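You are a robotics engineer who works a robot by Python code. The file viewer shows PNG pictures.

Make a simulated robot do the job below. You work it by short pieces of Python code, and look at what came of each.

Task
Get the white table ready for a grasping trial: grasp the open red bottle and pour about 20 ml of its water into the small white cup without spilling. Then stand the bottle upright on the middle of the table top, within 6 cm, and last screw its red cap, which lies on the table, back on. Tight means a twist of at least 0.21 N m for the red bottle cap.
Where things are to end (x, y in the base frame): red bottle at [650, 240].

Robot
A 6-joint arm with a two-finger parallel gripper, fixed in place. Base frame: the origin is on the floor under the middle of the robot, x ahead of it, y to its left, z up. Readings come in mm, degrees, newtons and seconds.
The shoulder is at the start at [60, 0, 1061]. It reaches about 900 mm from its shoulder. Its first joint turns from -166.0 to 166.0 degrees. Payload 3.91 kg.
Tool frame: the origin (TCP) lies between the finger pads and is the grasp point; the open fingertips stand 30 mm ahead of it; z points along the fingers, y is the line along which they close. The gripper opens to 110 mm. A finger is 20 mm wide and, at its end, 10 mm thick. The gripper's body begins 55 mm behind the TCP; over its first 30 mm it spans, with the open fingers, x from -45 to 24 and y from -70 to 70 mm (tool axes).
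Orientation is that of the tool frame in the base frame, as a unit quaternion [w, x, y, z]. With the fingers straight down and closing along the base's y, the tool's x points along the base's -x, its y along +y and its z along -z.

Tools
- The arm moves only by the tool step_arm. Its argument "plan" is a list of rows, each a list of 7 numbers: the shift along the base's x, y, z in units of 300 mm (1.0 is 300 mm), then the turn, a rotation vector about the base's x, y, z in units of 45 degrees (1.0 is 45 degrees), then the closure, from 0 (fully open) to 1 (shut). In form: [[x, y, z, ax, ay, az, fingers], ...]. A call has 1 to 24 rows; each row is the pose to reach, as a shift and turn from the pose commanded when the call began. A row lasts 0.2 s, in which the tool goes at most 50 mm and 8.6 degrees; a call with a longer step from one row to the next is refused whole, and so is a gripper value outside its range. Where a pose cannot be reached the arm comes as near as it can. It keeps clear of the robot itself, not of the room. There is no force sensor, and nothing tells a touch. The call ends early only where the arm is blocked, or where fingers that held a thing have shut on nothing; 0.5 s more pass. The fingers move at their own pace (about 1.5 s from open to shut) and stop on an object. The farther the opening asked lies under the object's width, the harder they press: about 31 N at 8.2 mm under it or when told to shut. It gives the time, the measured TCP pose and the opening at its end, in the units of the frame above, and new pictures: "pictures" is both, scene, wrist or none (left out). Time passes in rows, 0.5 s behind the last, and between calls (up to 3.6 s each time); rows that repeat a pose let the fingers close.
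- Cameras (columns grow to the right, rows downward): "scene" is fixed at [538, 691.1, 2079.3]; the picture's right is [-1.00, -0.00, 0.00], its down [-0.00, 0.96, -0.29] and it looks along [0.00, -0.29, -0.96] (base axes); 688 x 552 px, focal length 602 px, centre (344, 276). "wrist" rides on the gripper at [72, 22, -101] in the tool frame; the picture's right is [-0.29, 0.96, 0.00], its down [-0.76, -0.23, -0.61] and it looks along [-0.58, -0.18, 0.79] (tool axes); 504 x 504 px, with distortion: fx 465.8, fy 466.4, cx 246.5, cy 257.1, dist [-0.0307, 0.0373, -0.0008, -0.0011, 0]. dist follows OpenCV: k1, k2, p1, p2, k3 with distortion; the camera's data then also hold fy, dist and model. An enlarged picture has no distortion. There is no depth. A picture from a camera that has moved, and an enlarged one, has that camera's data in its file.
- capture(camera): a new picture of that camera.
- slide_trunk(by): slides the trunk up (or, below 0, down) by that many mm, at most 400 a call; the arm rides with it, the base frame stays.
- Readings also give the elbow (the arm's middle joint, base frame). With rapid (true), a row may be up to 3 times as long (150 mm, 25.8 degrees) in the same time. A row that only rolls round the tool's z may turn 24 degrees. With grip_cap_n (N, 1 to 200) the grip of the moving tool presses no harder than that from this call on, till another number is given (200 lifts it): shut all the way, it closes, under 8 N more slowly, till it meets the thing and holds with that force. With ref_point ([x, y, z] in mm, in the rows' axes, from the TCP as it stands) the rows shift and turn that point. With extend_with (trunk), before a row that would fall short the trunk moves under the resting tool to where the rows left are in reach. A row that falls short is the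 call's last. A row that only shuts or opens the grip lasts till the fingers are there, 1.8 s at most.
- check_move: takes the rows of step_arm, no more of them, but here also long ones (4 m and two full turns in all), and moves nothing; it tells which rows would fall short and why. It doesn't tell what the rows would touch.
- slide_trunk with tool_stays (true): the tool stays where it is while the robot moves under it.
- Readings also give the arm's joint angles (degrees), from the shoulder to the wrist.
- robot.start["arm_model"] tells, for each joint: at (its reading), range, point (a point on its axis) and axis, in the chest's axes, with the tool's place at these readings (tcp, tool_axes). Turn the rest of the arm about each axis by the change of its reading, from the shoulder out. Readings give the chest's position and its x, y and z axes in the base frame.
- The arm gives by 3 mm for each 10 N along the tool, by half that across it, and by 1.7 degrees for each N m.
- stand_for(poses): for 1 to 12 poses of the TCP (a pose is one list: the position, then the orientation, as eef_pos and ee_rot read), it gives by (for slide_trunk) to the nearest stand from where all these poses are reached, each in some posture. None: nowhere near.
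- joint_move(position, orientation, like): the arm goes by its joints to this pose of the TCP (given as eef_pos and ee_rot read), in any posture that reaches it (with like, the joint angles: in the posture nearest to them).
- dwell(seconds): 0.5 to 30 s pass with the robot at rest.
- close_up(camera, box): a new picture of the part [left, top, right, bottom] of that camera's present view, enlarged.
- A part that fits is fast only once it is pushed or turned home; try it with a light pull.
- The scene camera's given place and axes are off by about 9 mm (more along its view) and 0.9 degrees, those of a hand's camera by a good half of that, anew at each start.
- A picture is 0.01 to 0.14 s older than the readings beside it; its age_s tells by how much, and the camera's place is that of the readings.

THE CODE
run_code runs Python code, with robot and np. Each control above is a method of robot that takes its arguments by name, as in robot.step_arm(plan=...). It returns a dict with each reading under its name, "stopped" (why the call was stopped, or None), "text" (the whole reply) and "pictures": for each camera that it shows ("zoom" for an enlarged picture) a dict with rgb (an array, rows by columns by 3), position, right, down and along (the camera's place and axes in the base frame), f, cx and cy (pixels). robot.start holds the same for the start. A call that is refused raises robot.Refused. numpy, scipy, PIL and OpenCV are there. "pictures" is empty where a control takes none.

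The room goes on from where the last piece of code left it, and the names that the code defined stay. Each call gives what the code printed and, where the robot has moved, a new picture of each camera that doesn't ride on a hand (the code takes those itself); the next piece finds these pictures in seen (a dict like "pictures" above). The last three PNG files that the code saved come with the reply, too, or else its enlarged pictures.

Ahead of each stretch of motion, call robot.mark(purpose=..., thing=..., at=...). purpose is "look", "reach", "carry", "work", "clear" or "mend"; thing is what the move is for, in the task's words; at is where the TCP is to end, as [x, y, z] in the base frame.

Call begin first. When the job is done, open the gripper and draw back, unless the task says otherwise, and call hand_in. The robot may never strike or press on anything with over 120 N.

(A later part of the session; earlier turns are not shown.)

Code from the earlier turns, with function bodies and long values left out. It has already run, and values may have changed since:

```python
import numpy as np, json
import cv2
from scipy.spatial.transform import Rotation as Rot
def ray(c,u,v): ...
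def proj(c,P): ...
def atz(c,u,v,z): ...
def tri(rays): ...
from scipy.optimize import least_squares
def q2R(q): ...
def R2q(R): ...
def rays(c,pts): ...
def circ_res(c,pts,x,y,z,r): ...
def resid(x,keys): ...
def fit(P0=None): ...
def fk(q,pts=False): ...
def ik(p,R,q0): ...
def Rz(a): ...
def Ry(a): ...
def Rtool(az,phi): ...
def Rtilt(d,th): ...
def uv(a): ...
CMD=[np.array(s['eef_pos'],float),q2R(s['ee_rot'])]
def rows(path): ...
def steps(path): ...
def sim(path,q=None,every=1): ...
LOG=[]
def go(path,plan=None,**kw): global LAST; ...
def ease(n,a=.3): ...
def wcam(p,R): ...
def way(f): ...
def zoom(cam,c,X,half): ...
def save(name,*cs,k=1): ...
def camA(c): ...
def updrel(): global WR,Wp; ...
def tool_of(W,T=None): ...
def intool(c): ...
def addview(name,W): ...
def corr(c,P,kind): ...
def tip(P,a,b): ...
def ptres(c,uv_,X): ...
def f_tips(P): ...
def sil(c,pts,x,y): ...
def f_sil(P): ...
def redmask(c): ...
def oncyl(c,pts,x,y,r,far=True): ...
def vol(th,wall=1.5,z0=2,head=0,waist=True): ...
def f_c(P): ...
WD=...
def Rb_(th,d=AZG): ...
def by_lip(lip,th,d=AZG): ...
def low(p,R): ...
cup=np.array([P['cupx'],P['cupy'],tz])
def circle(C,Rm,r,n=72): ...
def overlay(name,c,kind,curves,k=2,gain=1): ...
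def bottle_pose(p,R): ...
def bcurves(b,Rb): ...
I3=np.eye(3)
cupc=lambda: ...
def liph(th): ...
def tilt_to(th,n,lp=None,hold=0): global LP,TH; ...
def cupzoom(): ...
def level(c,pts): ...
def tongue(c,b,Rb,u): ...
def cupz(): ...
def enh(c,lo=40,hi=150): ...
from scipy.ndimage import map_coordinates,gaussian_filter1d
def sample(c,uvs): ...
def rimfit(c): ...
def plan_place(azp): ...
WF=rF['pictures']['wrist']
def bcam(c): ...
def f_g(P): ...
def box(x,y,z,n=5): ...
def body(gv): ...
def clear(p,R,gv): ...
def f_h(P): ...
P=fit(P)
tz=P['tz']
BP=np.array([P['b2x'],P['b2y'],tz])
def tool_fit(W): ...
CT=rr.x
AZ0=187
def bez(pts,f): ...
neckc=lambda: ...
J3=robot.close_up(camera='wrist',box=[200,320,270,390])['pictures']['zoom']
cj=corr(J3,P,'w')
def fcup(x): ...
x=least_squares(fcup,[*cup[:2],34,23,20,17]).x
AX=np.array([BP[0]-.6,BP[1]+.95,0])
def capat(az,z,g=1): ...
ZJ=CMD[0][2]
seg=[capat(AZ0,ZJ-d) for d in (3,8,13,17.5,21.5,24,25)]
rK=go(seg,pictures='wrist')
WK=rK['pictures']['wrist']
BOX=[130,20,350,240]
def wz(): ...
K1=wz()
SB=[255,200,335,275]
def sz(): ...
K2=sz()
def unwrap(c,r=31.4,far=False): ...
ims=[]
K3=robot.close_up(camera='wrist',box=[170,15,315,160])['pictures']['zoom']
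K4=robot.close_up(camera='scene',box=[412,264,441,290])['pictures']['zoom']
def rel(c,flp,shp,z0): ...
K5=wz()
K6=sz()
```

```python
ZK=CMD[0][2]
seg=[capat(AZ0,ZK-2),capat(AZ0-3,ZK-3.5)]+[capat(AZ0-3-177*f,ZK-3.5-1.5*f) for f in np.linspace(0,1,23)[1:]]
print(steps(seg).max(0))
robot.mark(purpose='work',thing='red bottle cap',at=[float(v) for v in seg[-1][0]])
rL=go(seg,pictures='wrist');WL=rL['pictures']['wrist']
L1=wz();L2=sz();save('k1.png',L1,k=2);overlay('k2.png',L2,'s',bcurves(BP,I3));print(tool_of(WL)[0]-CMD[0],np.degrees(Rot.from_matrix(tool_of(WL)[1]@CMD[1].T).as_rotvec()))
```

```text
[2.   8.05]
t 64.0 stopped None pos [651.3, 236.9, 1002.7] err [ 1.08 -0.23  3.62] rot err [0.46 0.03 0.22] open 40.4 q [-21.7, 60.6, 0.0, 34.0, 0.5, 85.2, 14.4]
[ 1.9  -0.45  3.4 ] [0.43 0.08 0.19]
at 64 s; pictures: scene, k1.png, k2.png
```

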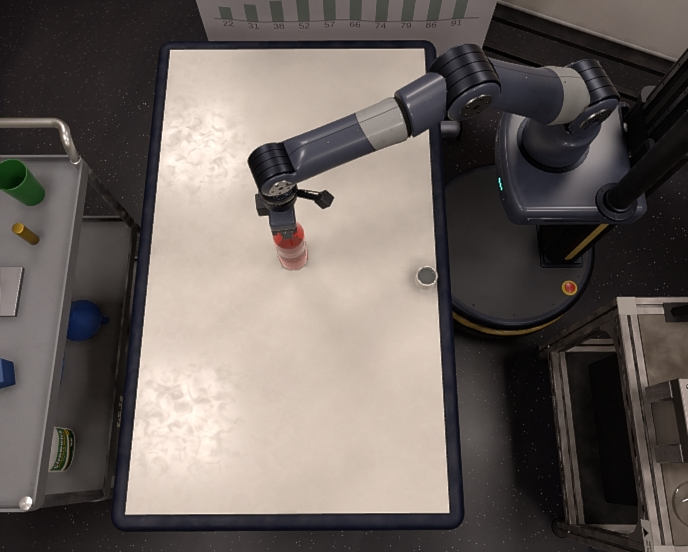

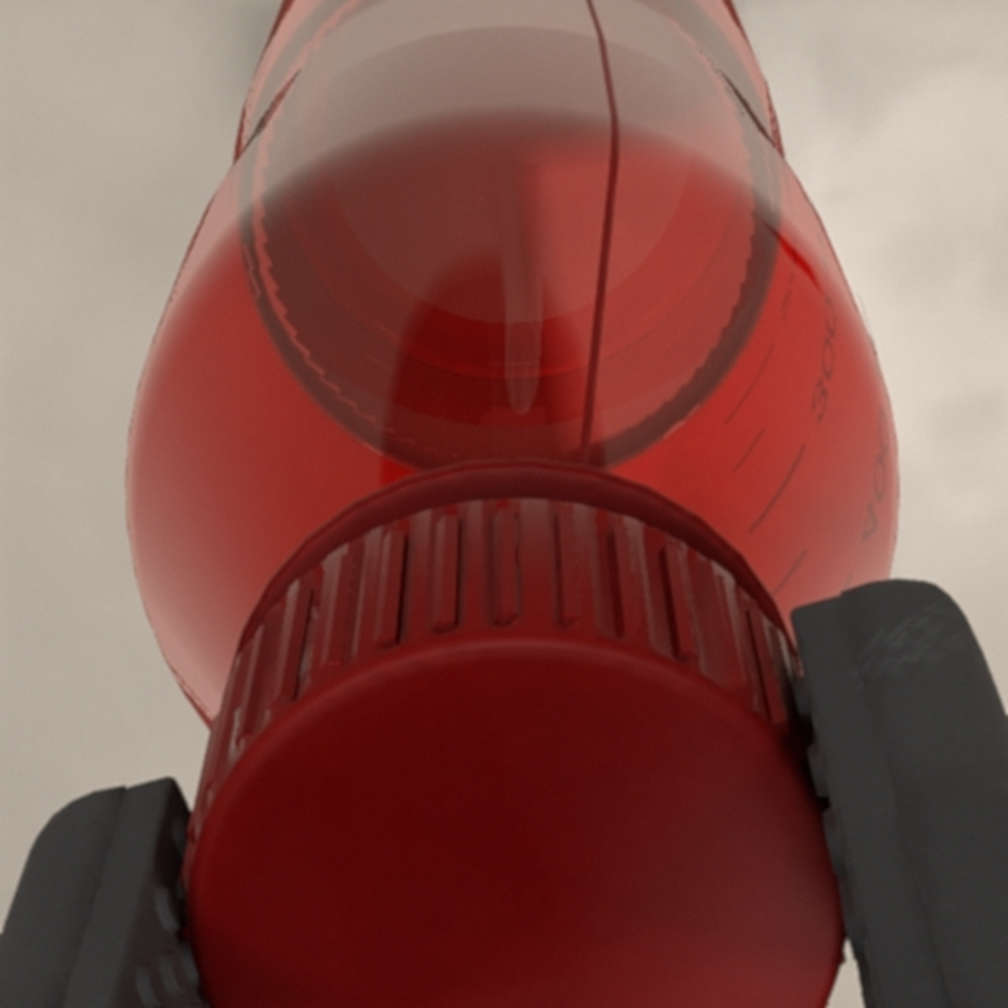

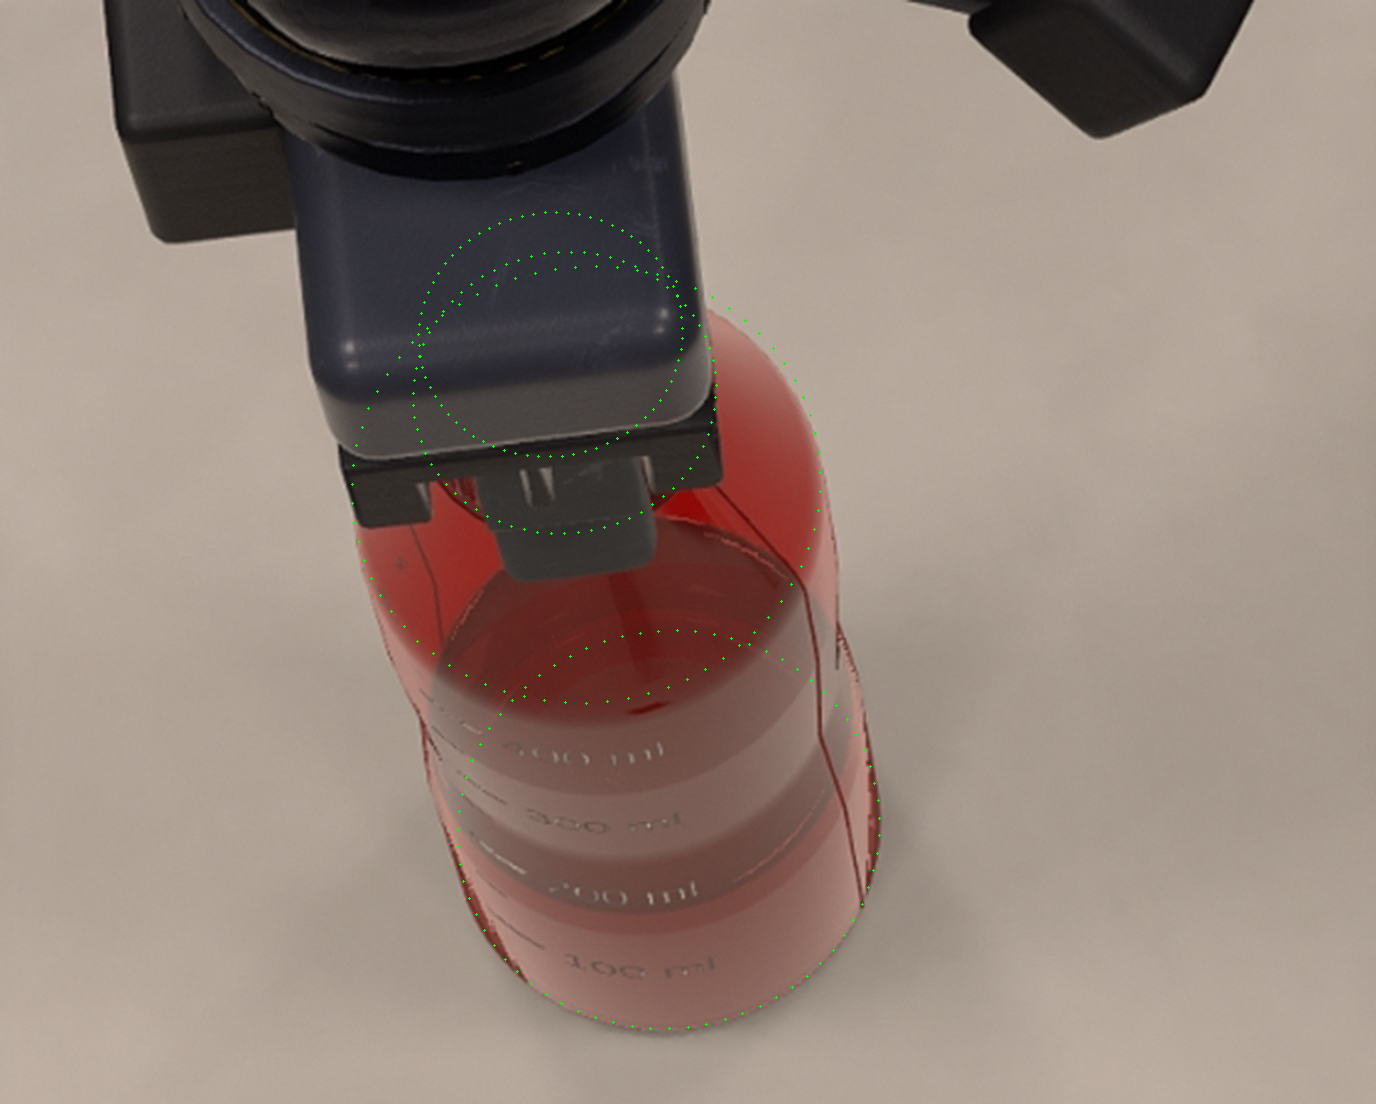

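```python
def seam_angle(c,u):
    p=atz(corr(c,P,'s'),u[0]/2,u[1]/2,tz+144);return np.degrees(np.arctan2(p[1]-BP[1],p[0]-BP[0])),np.linalg.norm(p[:2]-BP[:2])
print(seam_angle(K6,(826,440)),seam_angle(L2,(804,586)))
ZL=CMD[0][2];AZ=7
seg=[capat(AZ,ZL-2.5),capat(AZ,ZL-4)]+[capat(AZ-80*f,ZL-4-.8*f) for f in np.linspace(0,1,11)[1:]]
def report(r):
    W=r['pictures']['wrist'];print('cam-based err',tool_of(W)[0]-CMD[0],np.degrees(Rot.from_matrix(tool_of(W)[1]@CMD[1].T).as_rotvec()))
    a=wz();b=sz();save('k1.png',a,k=2);overlay('k2.png',b,'s',bcurves(BP,I3)[:1]);return a,b
rM=go(seg,pictures='wrist');M1,M2=report(rM)
```

```text
(np.float64(-167.3329672969327), np.float64(34.45521649675948)) (np.float64(154.64106718470074), np.float64(34.095601225942964))
t 67.0 stopped None pos [651.7, 238.2, 1002.4] err [1.39 0.84 8.12] rot err [ 0.14 -0.39 -0.01] open 40.4 q [-21.8, 60.6, 0.0, 34.3, 0.0, 84.6, 94.8]
cam-based err [1.8  0.   8.36] [ 0.03 -0.44 -0.02]
at 67 s; pictures: scene, k1.png, k2.png
```

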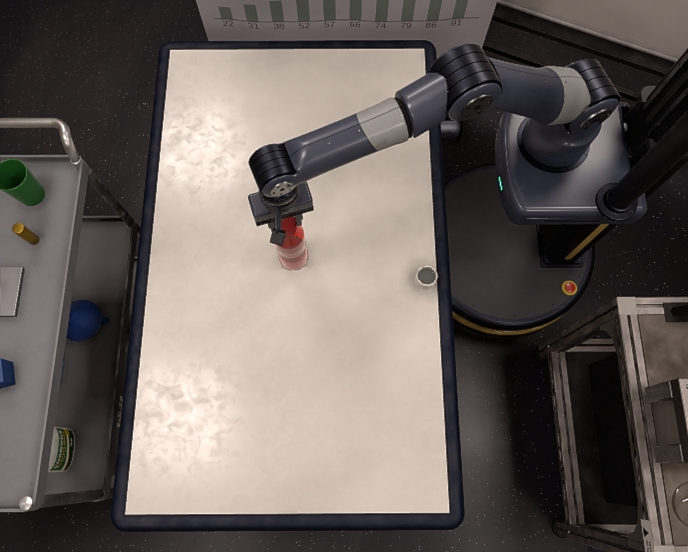

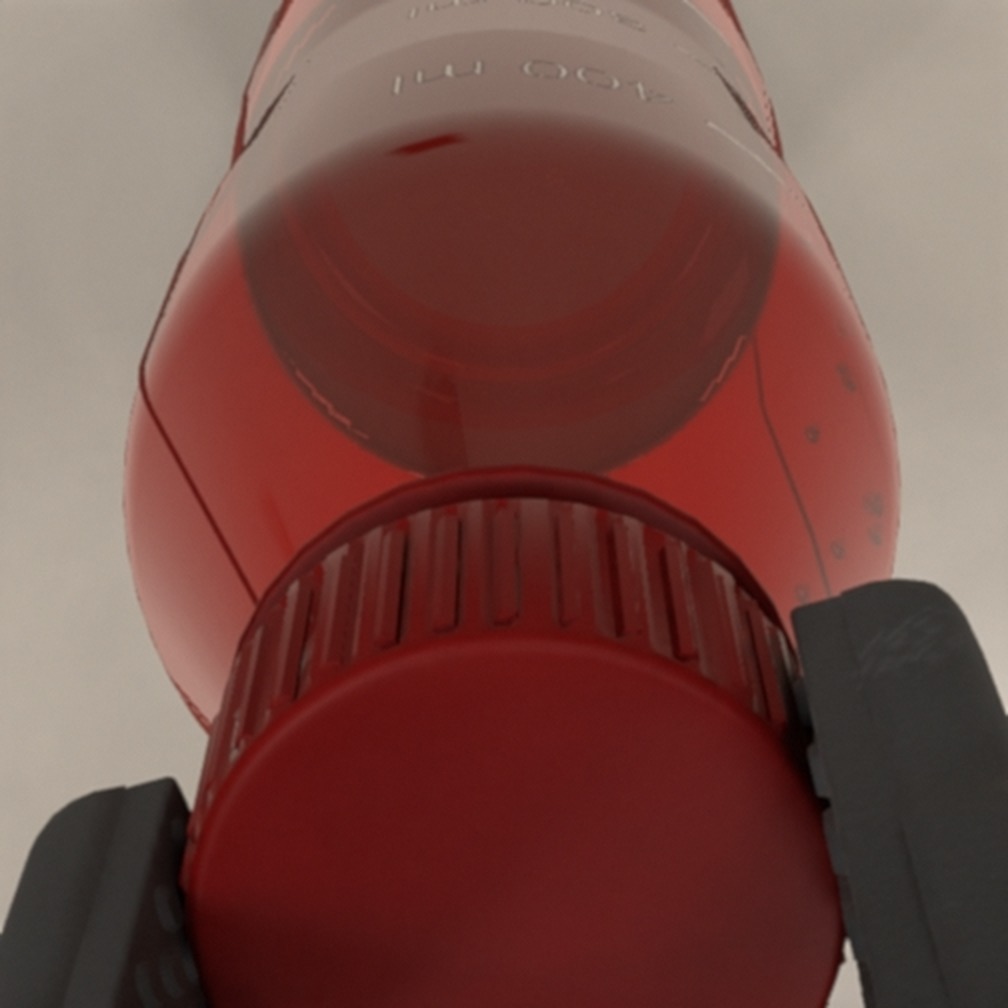

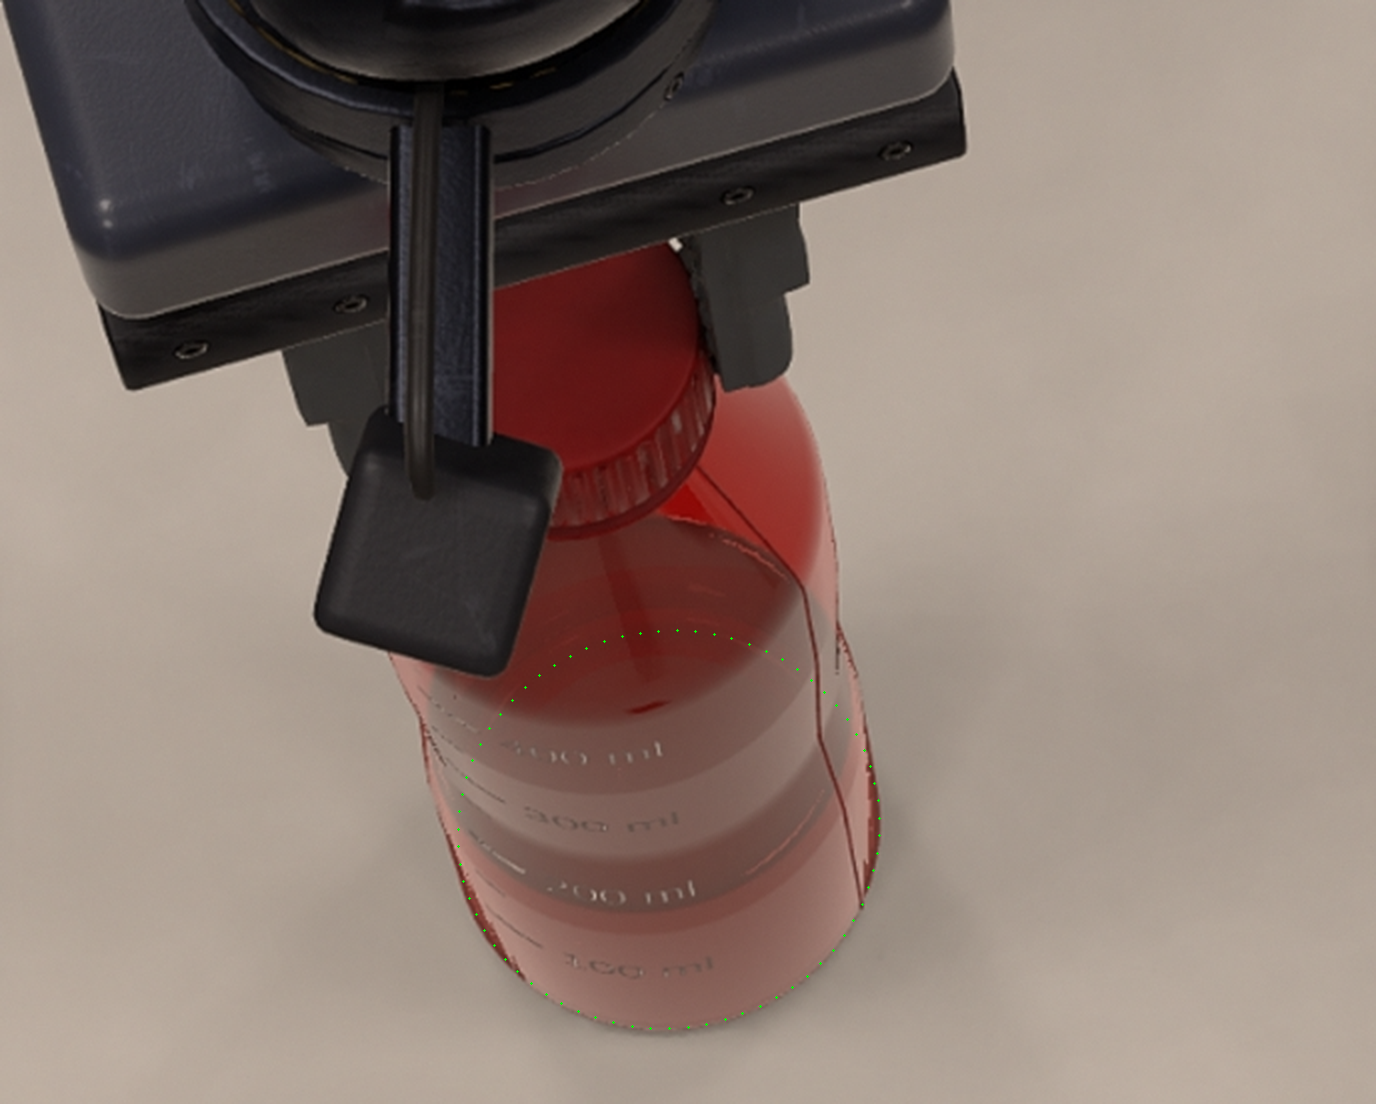

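```python
ZM=CMD[0][2];AZ=-73
seg=[capat(AZ-74*f,ZM-.7*f) for f in np.linspace(0,1,11)[1:]]
rN=go(seg,pictures='wrist');N1,N2=report(rN)
```

```text
t 69.3 stopped None pos [651.2, 237.7, 1002.0] err [0.67 0.38 8.42] rot err [-0.41 -0.24  0.24] open 40.4 q [-22.0, 60.8, 0.0, 34.0, -0.5, 85.1, 168.8]
cam-based err [-1.7  -0.47  8.48] [-0.47 -0.31  0.23]
at 69 s; pictures: scene, k1.png, k2.png
```

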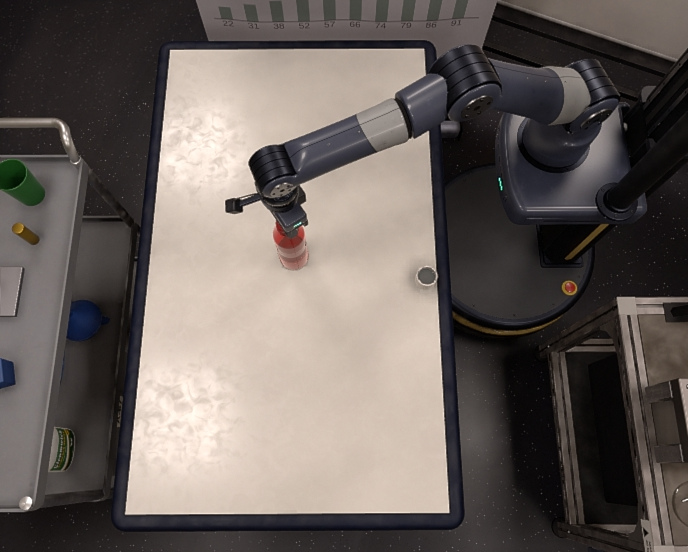

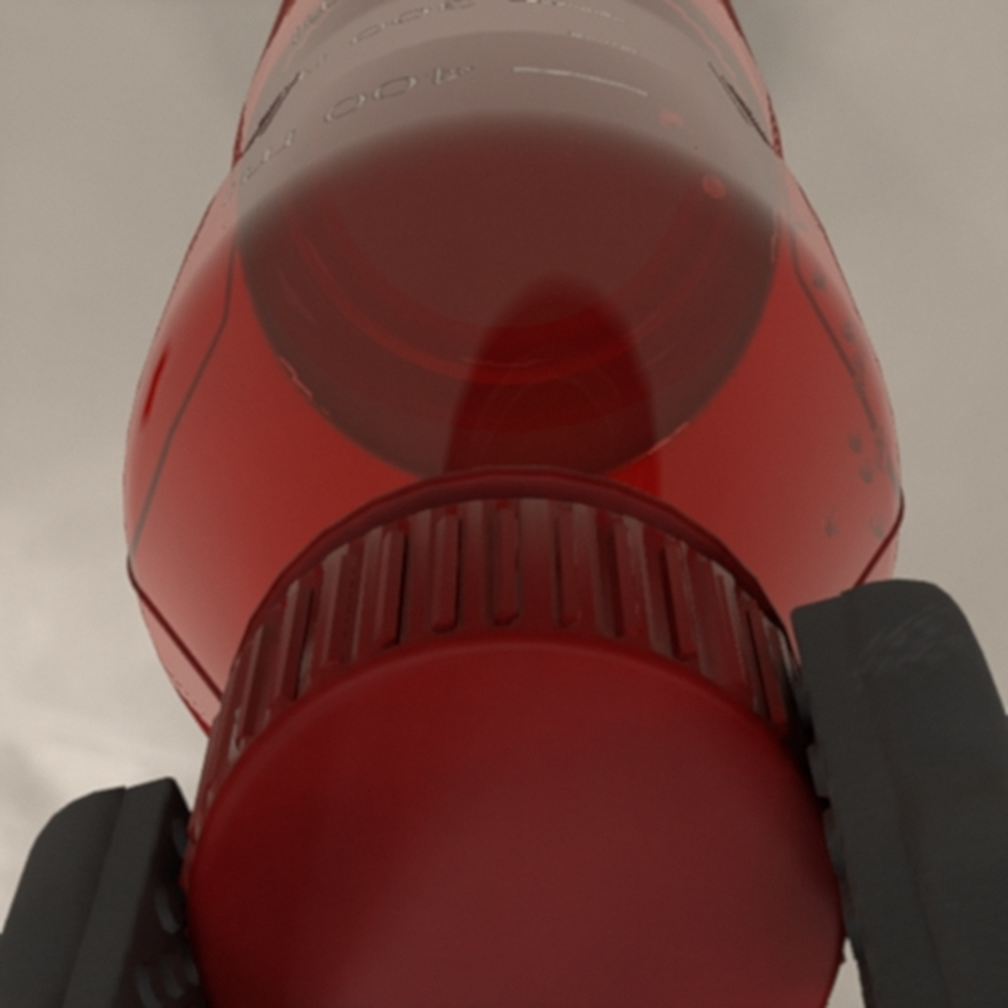

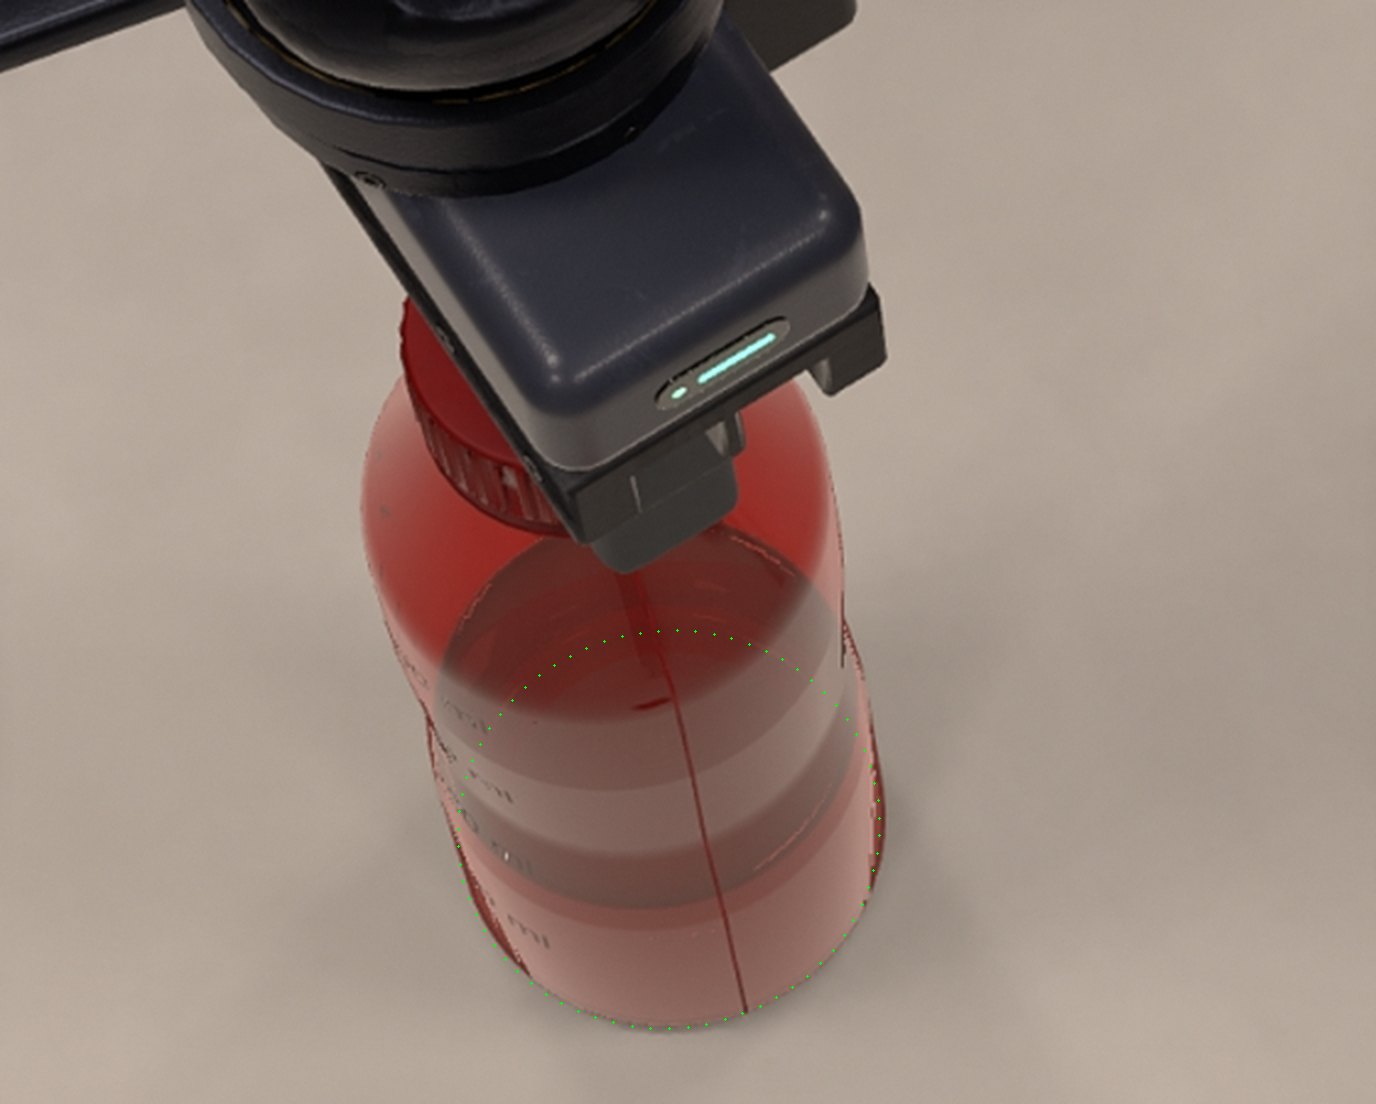

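```python
print(seam_angle(N2,(672,690)))
GBX=[215,165,315,245]
def gz():return robot.close_up(camera='scene',box=GBX)['pictures']['zoom']
def wfull():return robot.capture(camera='wrist')['pictures']['wrist']
Ga,Wa,Sa=gz(),wfull(),sz()
ZN=CMD[0][2];AZ=-147;ZFREE=1000.6
rO=go([capat(AZ,ZFREE-2.5),capat(AZ,ZFREE),capat(AZ,ZFREE,.5)],pictures='wrist')
Gb,Wb,Sb=gz(),wfull(),sz()
save('ga.png',Ga,Gb,k=1.2);save('wa.png',Wa,Wb,k=1.5);save('sb.png',Sa,Sb,k=1.2)
```

```text
(np.float64(112.44097840558179), np.float64(32.61504177111939))
t 70.1 stopped None pos [651.6, 237.4, 1001.8] err [1.07 0.08 1.2 ] rot err [-0.33 -0.1   0.24] open 55.4 q [-21.9, 60.7, 0.0, 34.1, -0.3, 85.2, 168.7]
at 70 s; pictures: scene, ga.png, wa.png, sb.png
```

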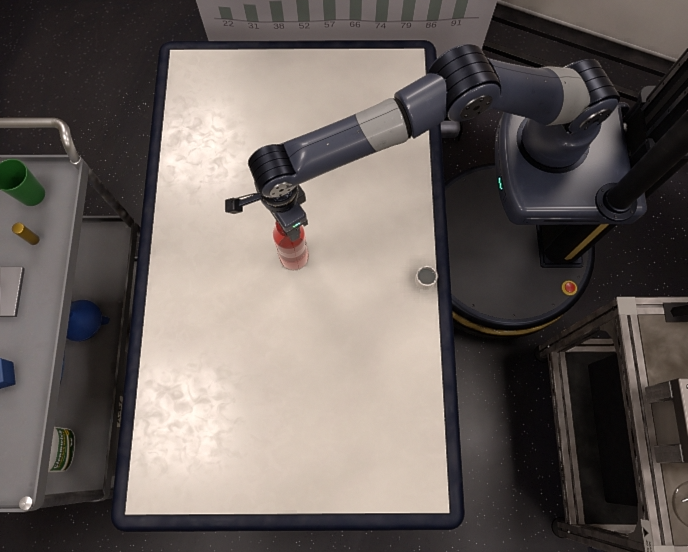

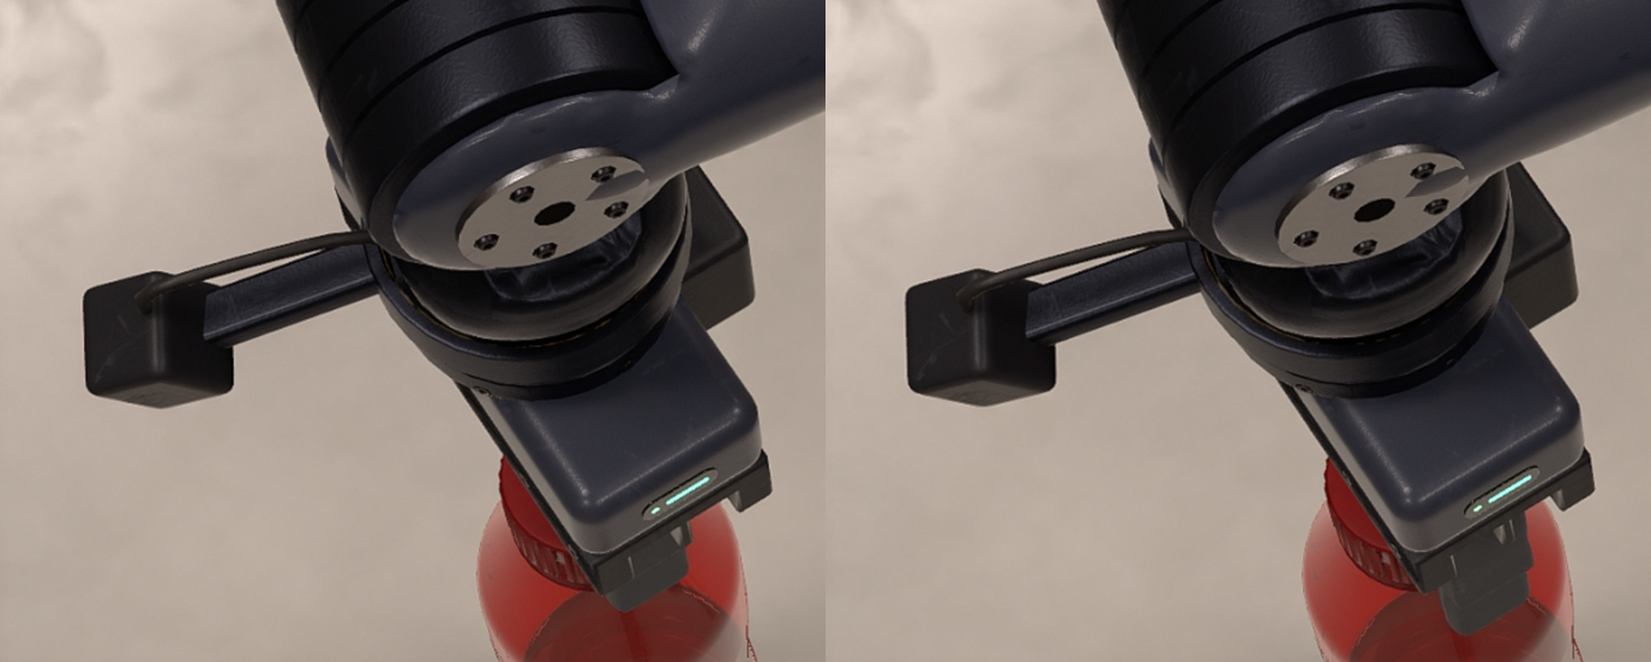

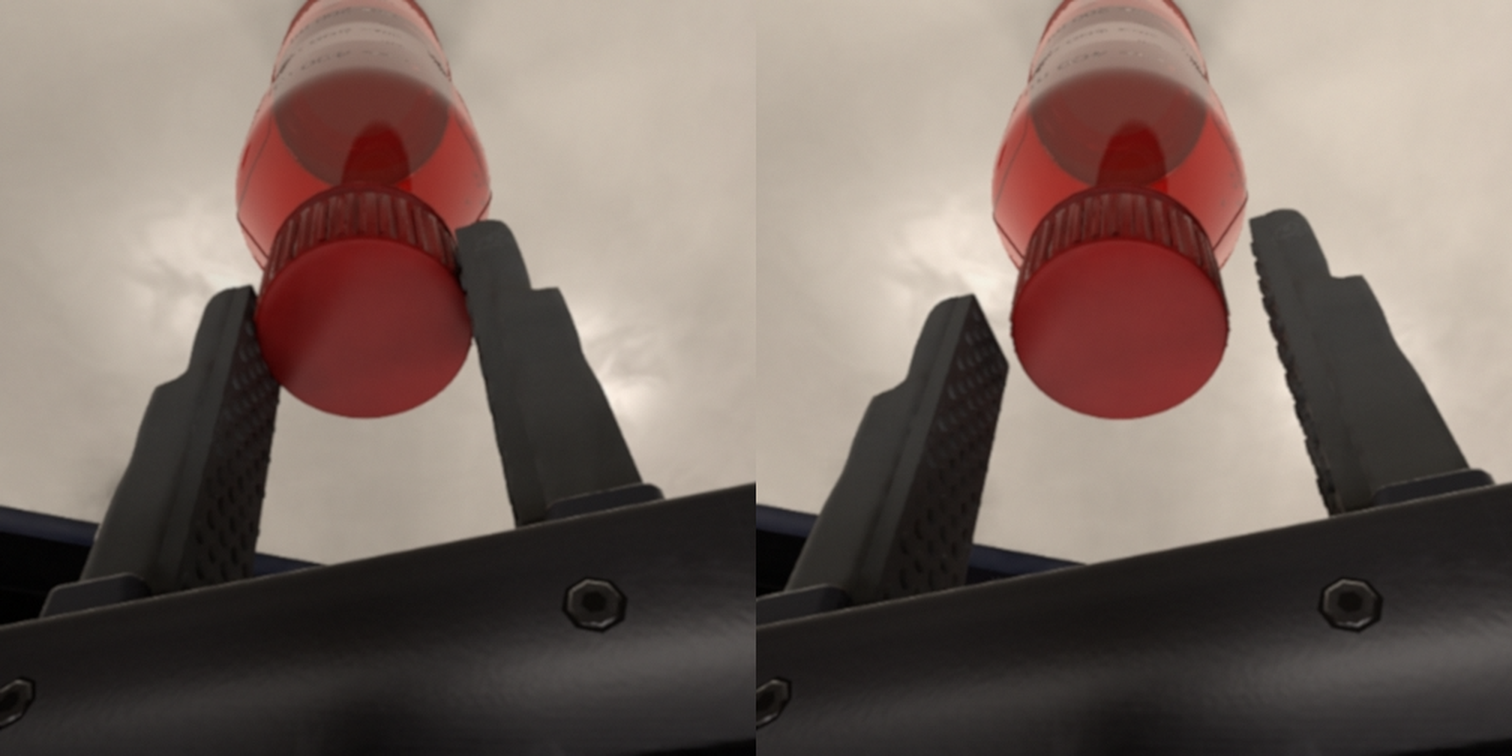

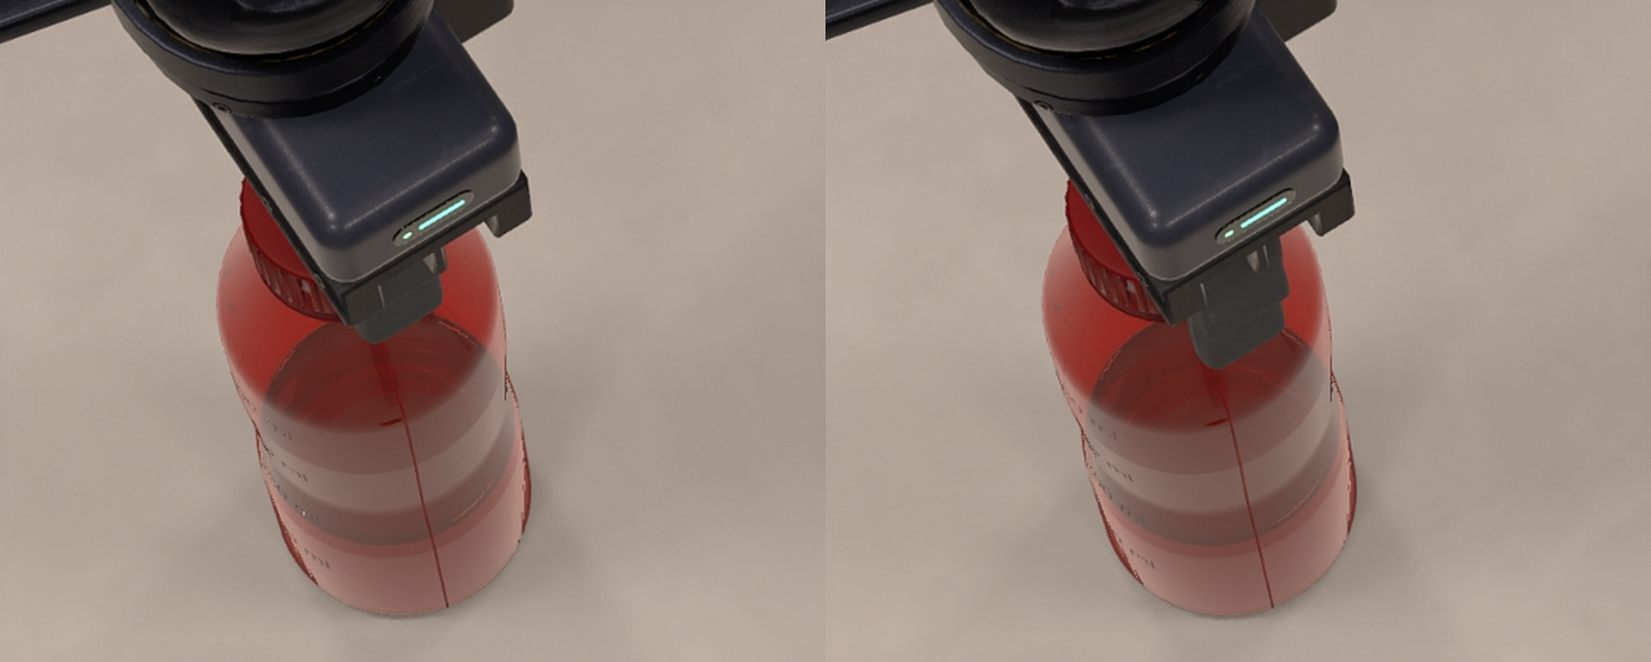

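```python
seg=[capat(-147+a,ZFREE,.5) for a in (10,31,53,72,80)]+[capat(-67,ZFREE,1)]
rP=go(seg,pictures='wrist');Pa,Pb=wz(),sz()
seg=[capat(-67,ZFREE-d) for d in (4,9,13.5)]+[capat(-67-a,ZFREE-13.5) for a in (3,9,15,21,27,33,38,40)]
rQ=go(seg,pictures='wrist');Qa,Qb=wz(),sz()
save('k1.png',Pa,Qa,k=1.6);save('k2.png',Pb,Qb,k=1.2)
```

```text
t 72.2 stopped None pos [650.2, 236.7, 1000.5] err [-0.09 -0.65 -0.1 ] rot err [0.   0.   0.26] open 40.5 q [-21.8, 60.7, 0.0, 34.1, -0.1, 85.2, 88.7]
t 74.9 stopped None pos [649.7, 236.3, 1000.3] err [-0.71 -1.08 13.2 ] rot err [-0.09 -0.07  0.33] open 40.5 q [-21.8, 60.9, 0.0, 34.0, -0.1, 85.0, 128.4]
at 75 s; pictures: scene, k1.png, k2.png
```

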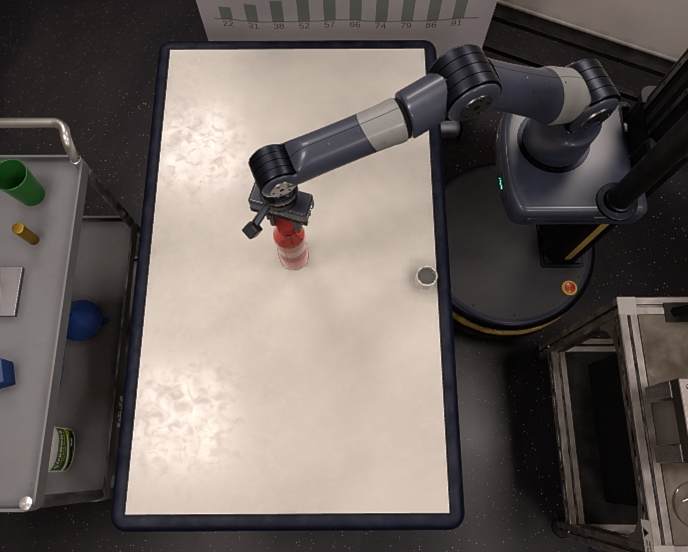

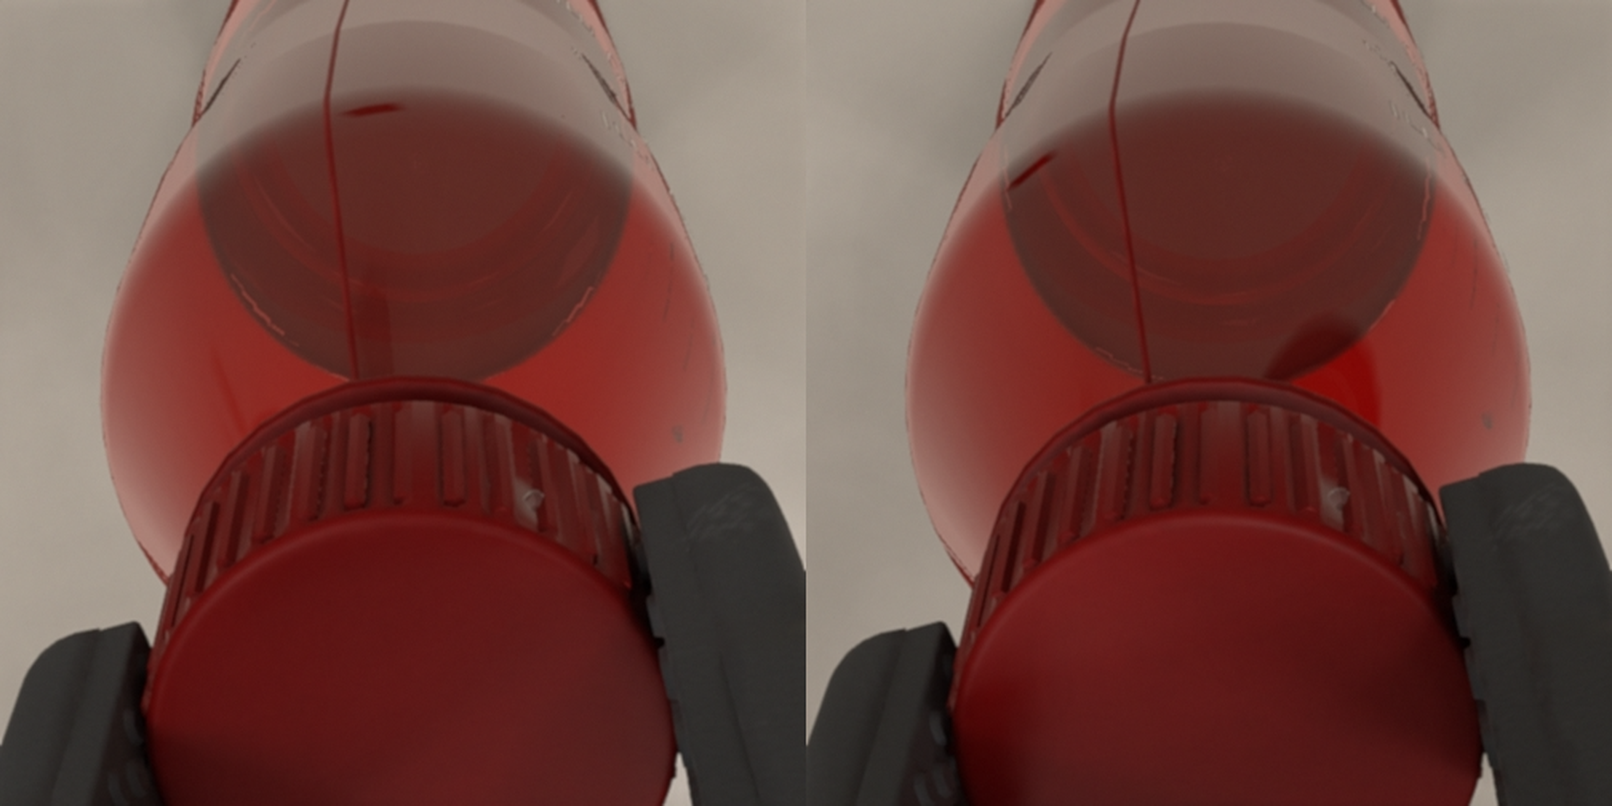

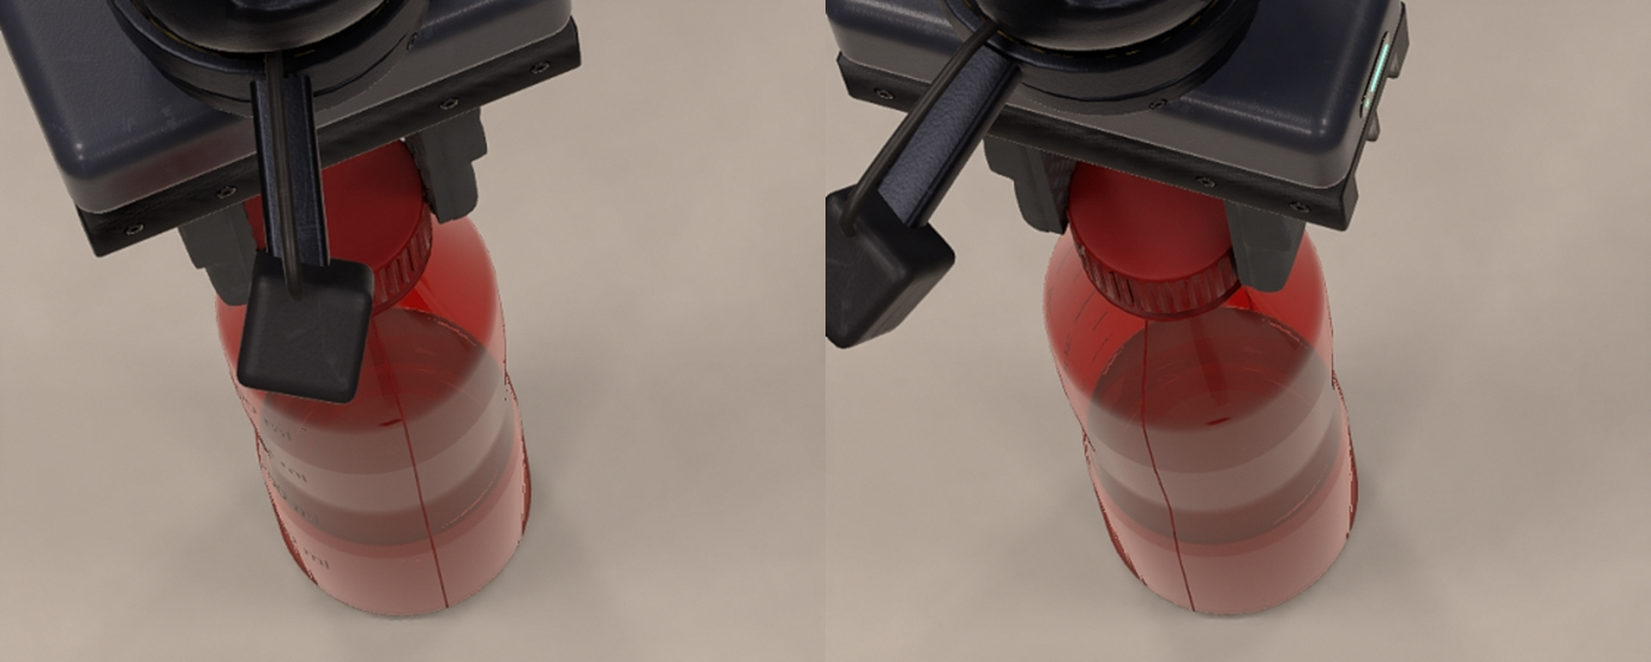

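```python
Gc,Wc,Sc=gz(),wfull(),sz()
def shift(a,b,box):
    l,t,r,bt=box;A=cv2.GaussianBlur(cv2.cvtColor(a['rgb'],cv2.COLOR_RGB2GRAY).astype('float32'),(0,0),1);B=cv2.GaussianBlur(cv2.cvtColor(b['rgb'],cv2.COLOR_RGB2GRAY).astype('float32'),(0,0),1)
    vv,uu=np.mgrid[t:bt,l:r]
    f=lambda x:(map_coordinates(B,[vv+x[1],uu+x[0]],order=3,mode='nearest')*x[2]+x[3]-A[t:bt,l:r]).ravel()
    return least_squares(f,[0.1,0.1,1,0.1],diff_step=None,jac=lambda x:np.stack([(f(x+d)-f(x-d))/.1 for d in np.eye(4)*.05],1)).x[:2]
for n,bx in (('cam',(60,220,200,350)),('box',(590,140,640,275)),('led',(525,380,610,440)),('disk',(390,130,540,220)),('edge',(375,320,470,440))):print(n,shift(Ga,Gb,bx))
print('creep',[shift(N2,Sa,bx) for bx in((0,0,90,45),(320,150,400,210))],[shift(Qb,Sc,bx) for bx in((0,200,115,300),(370,150,440,200))])
print('wrist',shift(Wa,Wb,(0,325,45,360)),shift(Wa,Wb,(70,130,140,185)))
Qw=[robot.close_up(camera='wrist',box=b)['pictures']['zoom'] for b in ([0,280,130,410],[374,200,504,330])]
save('k1.png',Gc,k=2);save('k2.png',Wc,k=2)
```

```text
cam [-2.75 -1.77]
box [-2.13 -0.89]
led [-2.35 -1.65]
disk [-4.68 -2.72]
edge [-0.49  1.19]
creep [array([ 0.02, -0.  ]), array([-0., -0.])] [array([ 0., -0.]), array([ 0., -0.])]
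wrist [-3.71 -1.97] [ 1.19 -0.5 ]
at 75 s; pictures: k1.png, k2.png
```

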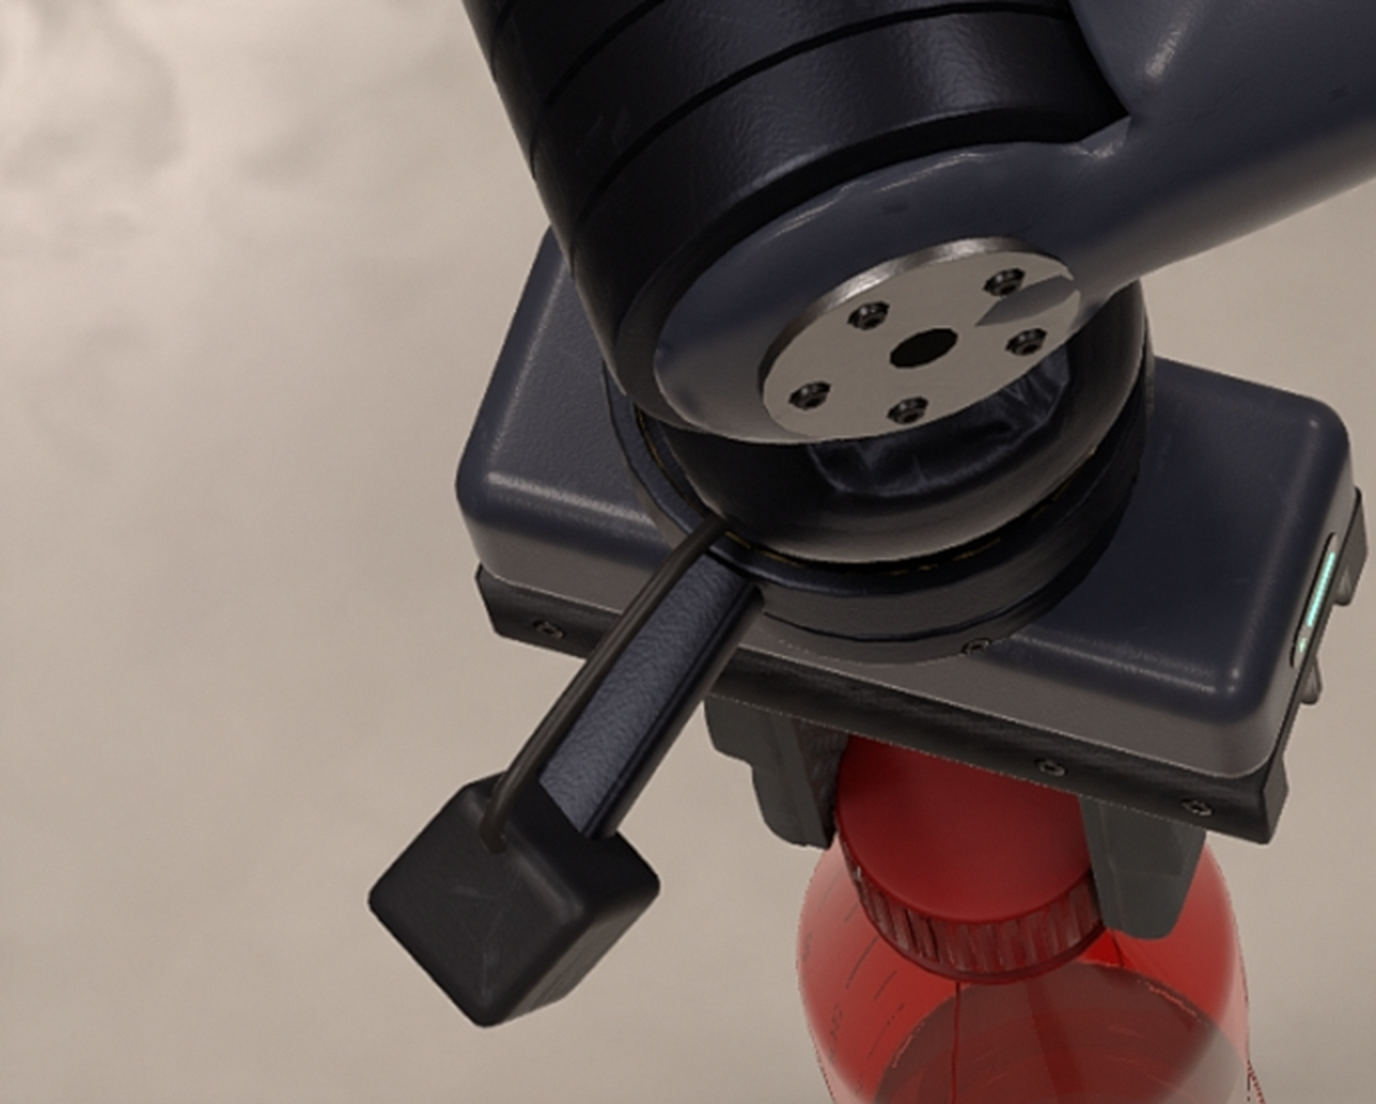

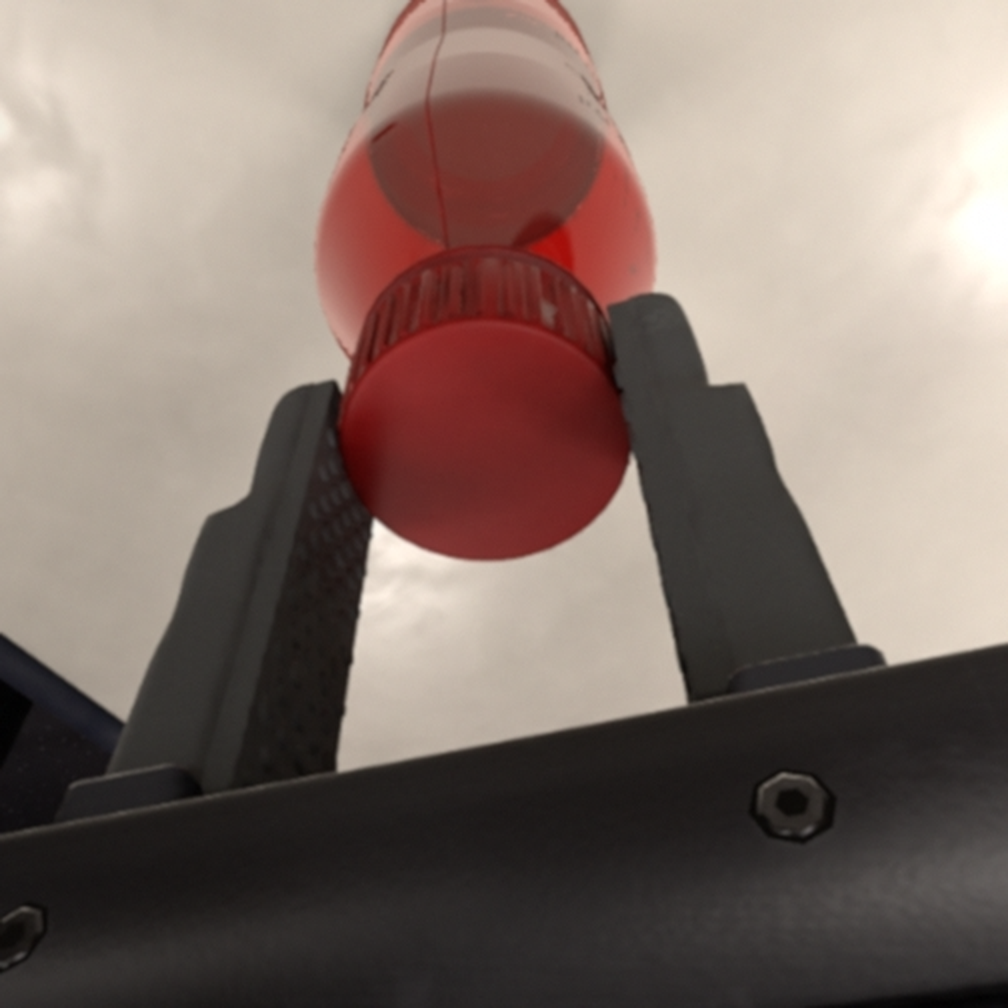

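```python
def edges(c):
    g=c['rgb'][...,0].astype('float32');g=np.log(g+5);g=cv2.GaussianBlur(g,(0,0),.8)-cv2.GaussianBlur(g,(0,0),4);g=np.clip(128+g*400,0,255).astype('uint8');return {'rgb':np.dstack([g]*3)}
for n,a,b in (('K-L',K5,L1),('L-M',L1,M1),('M-N',M1,N1),('P-Q',Pa,Qa)):
    print(n,[shift(edges(a),edges(b),bx) for bx in ((200,262,300,322),(140,290,195,345),(305,275,355,345))],'finger',shift(edges(a),edges(b),(452,280,500,330)))
ct=corr(intool(Pa),P,'w')
def sa(u):
    p=atz(ct,u[0]/1.6,u[1]/1.6,1000.4-tz-144);return np.degrees(np.arctan2(p[1],p[0])),p
print(sa((328,103)),sa((1113-806,107)))
print(proj(ct,np.array([[20,6,25],[20,6,24],[19.7,6.96,25]])))
for p,R,r in LOG[-9:]:print(r['clock'],np.degrees(Rot.from_matrix(q2R(r['ee_rot'])@R.T).as_rotvec()),np.degrees(Rot.from_matrix(tool_of(r['pictures']['wrist'])[1]@R.T).as_rotvec()),np.degrees(Rot.from_matrix(fk(r['joint angles'])[1]@R.T).as_rotvec()))
```

```text
K-L [array([ 0.01, -0.83]), array([ 0.23, -0.54]), array([-0.19, -0.34])] finger [0.07 0.02]
L-M [array([-0.16,  0.55]), array([-0.07,  0.26]), array([0.15, 0.16])] finger [-0.05 -0.01]
M-N [array([ 0.06, -0.15]), array([-0.17,  0.44]), array([-0.24, -0.13])] finger [ 0.03 -0.05]
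P-Q [array([0.37, 0.43]), array([0.13, 0.61]), array([-0.15, -0.37])] finger [-0.06 -0.04]
(np.float64(2.5877279465213454), array([33.89,  1.53, 74.41])) (np.float64(-0.7927048830486435), array([34.11, -0.47, 74.41]))
[[258.93 277.85]
 [258.9  281.35]
 [267.28 277.97]]
50.4 [-0.07  0.25  0.22] [-0.08  0.24  0.22] [-0.03  0.21  0.14]
54.2 [-0.44 -0.26 -0.12] [-0.32 -0.23  0.01] [-0.27 -0.12 -0.02]
55.7 [-0.45 -0.14 -0.12] [-0.44 -0.03 -0.05] [-0.37 -0.16 -0.1 ]
64.0 [0.46 0.03 0.22] [0.43 0.08 0.19] [ 0.54 -0.01  0.23]
67.0 [ 0.14 -0.39 -0.01] [ 0.03 -0.44 -0.02] [ 0.19 -0.47 -0.03]
69.3 [-0.41 -0.24  0.24] [-0.47 -0.31  0.23] [-0.42 -0.29  0.22]
70.1 [-0.33 -0.1   0.24] [-0.11 -0.07  0.23] [-0.27 -0.12  0.2 ]
72.2 [0.   0.   0.26] [-0.05 -0.    0.21] [-0.09 -0.04  0.08]
74.9 [-0.09 -0.07  0.33] [-0.08 -0.16  0.46] [-0.05 -0.14  0.38]
at 75 s; pictures: none, as the robot has not moved
```

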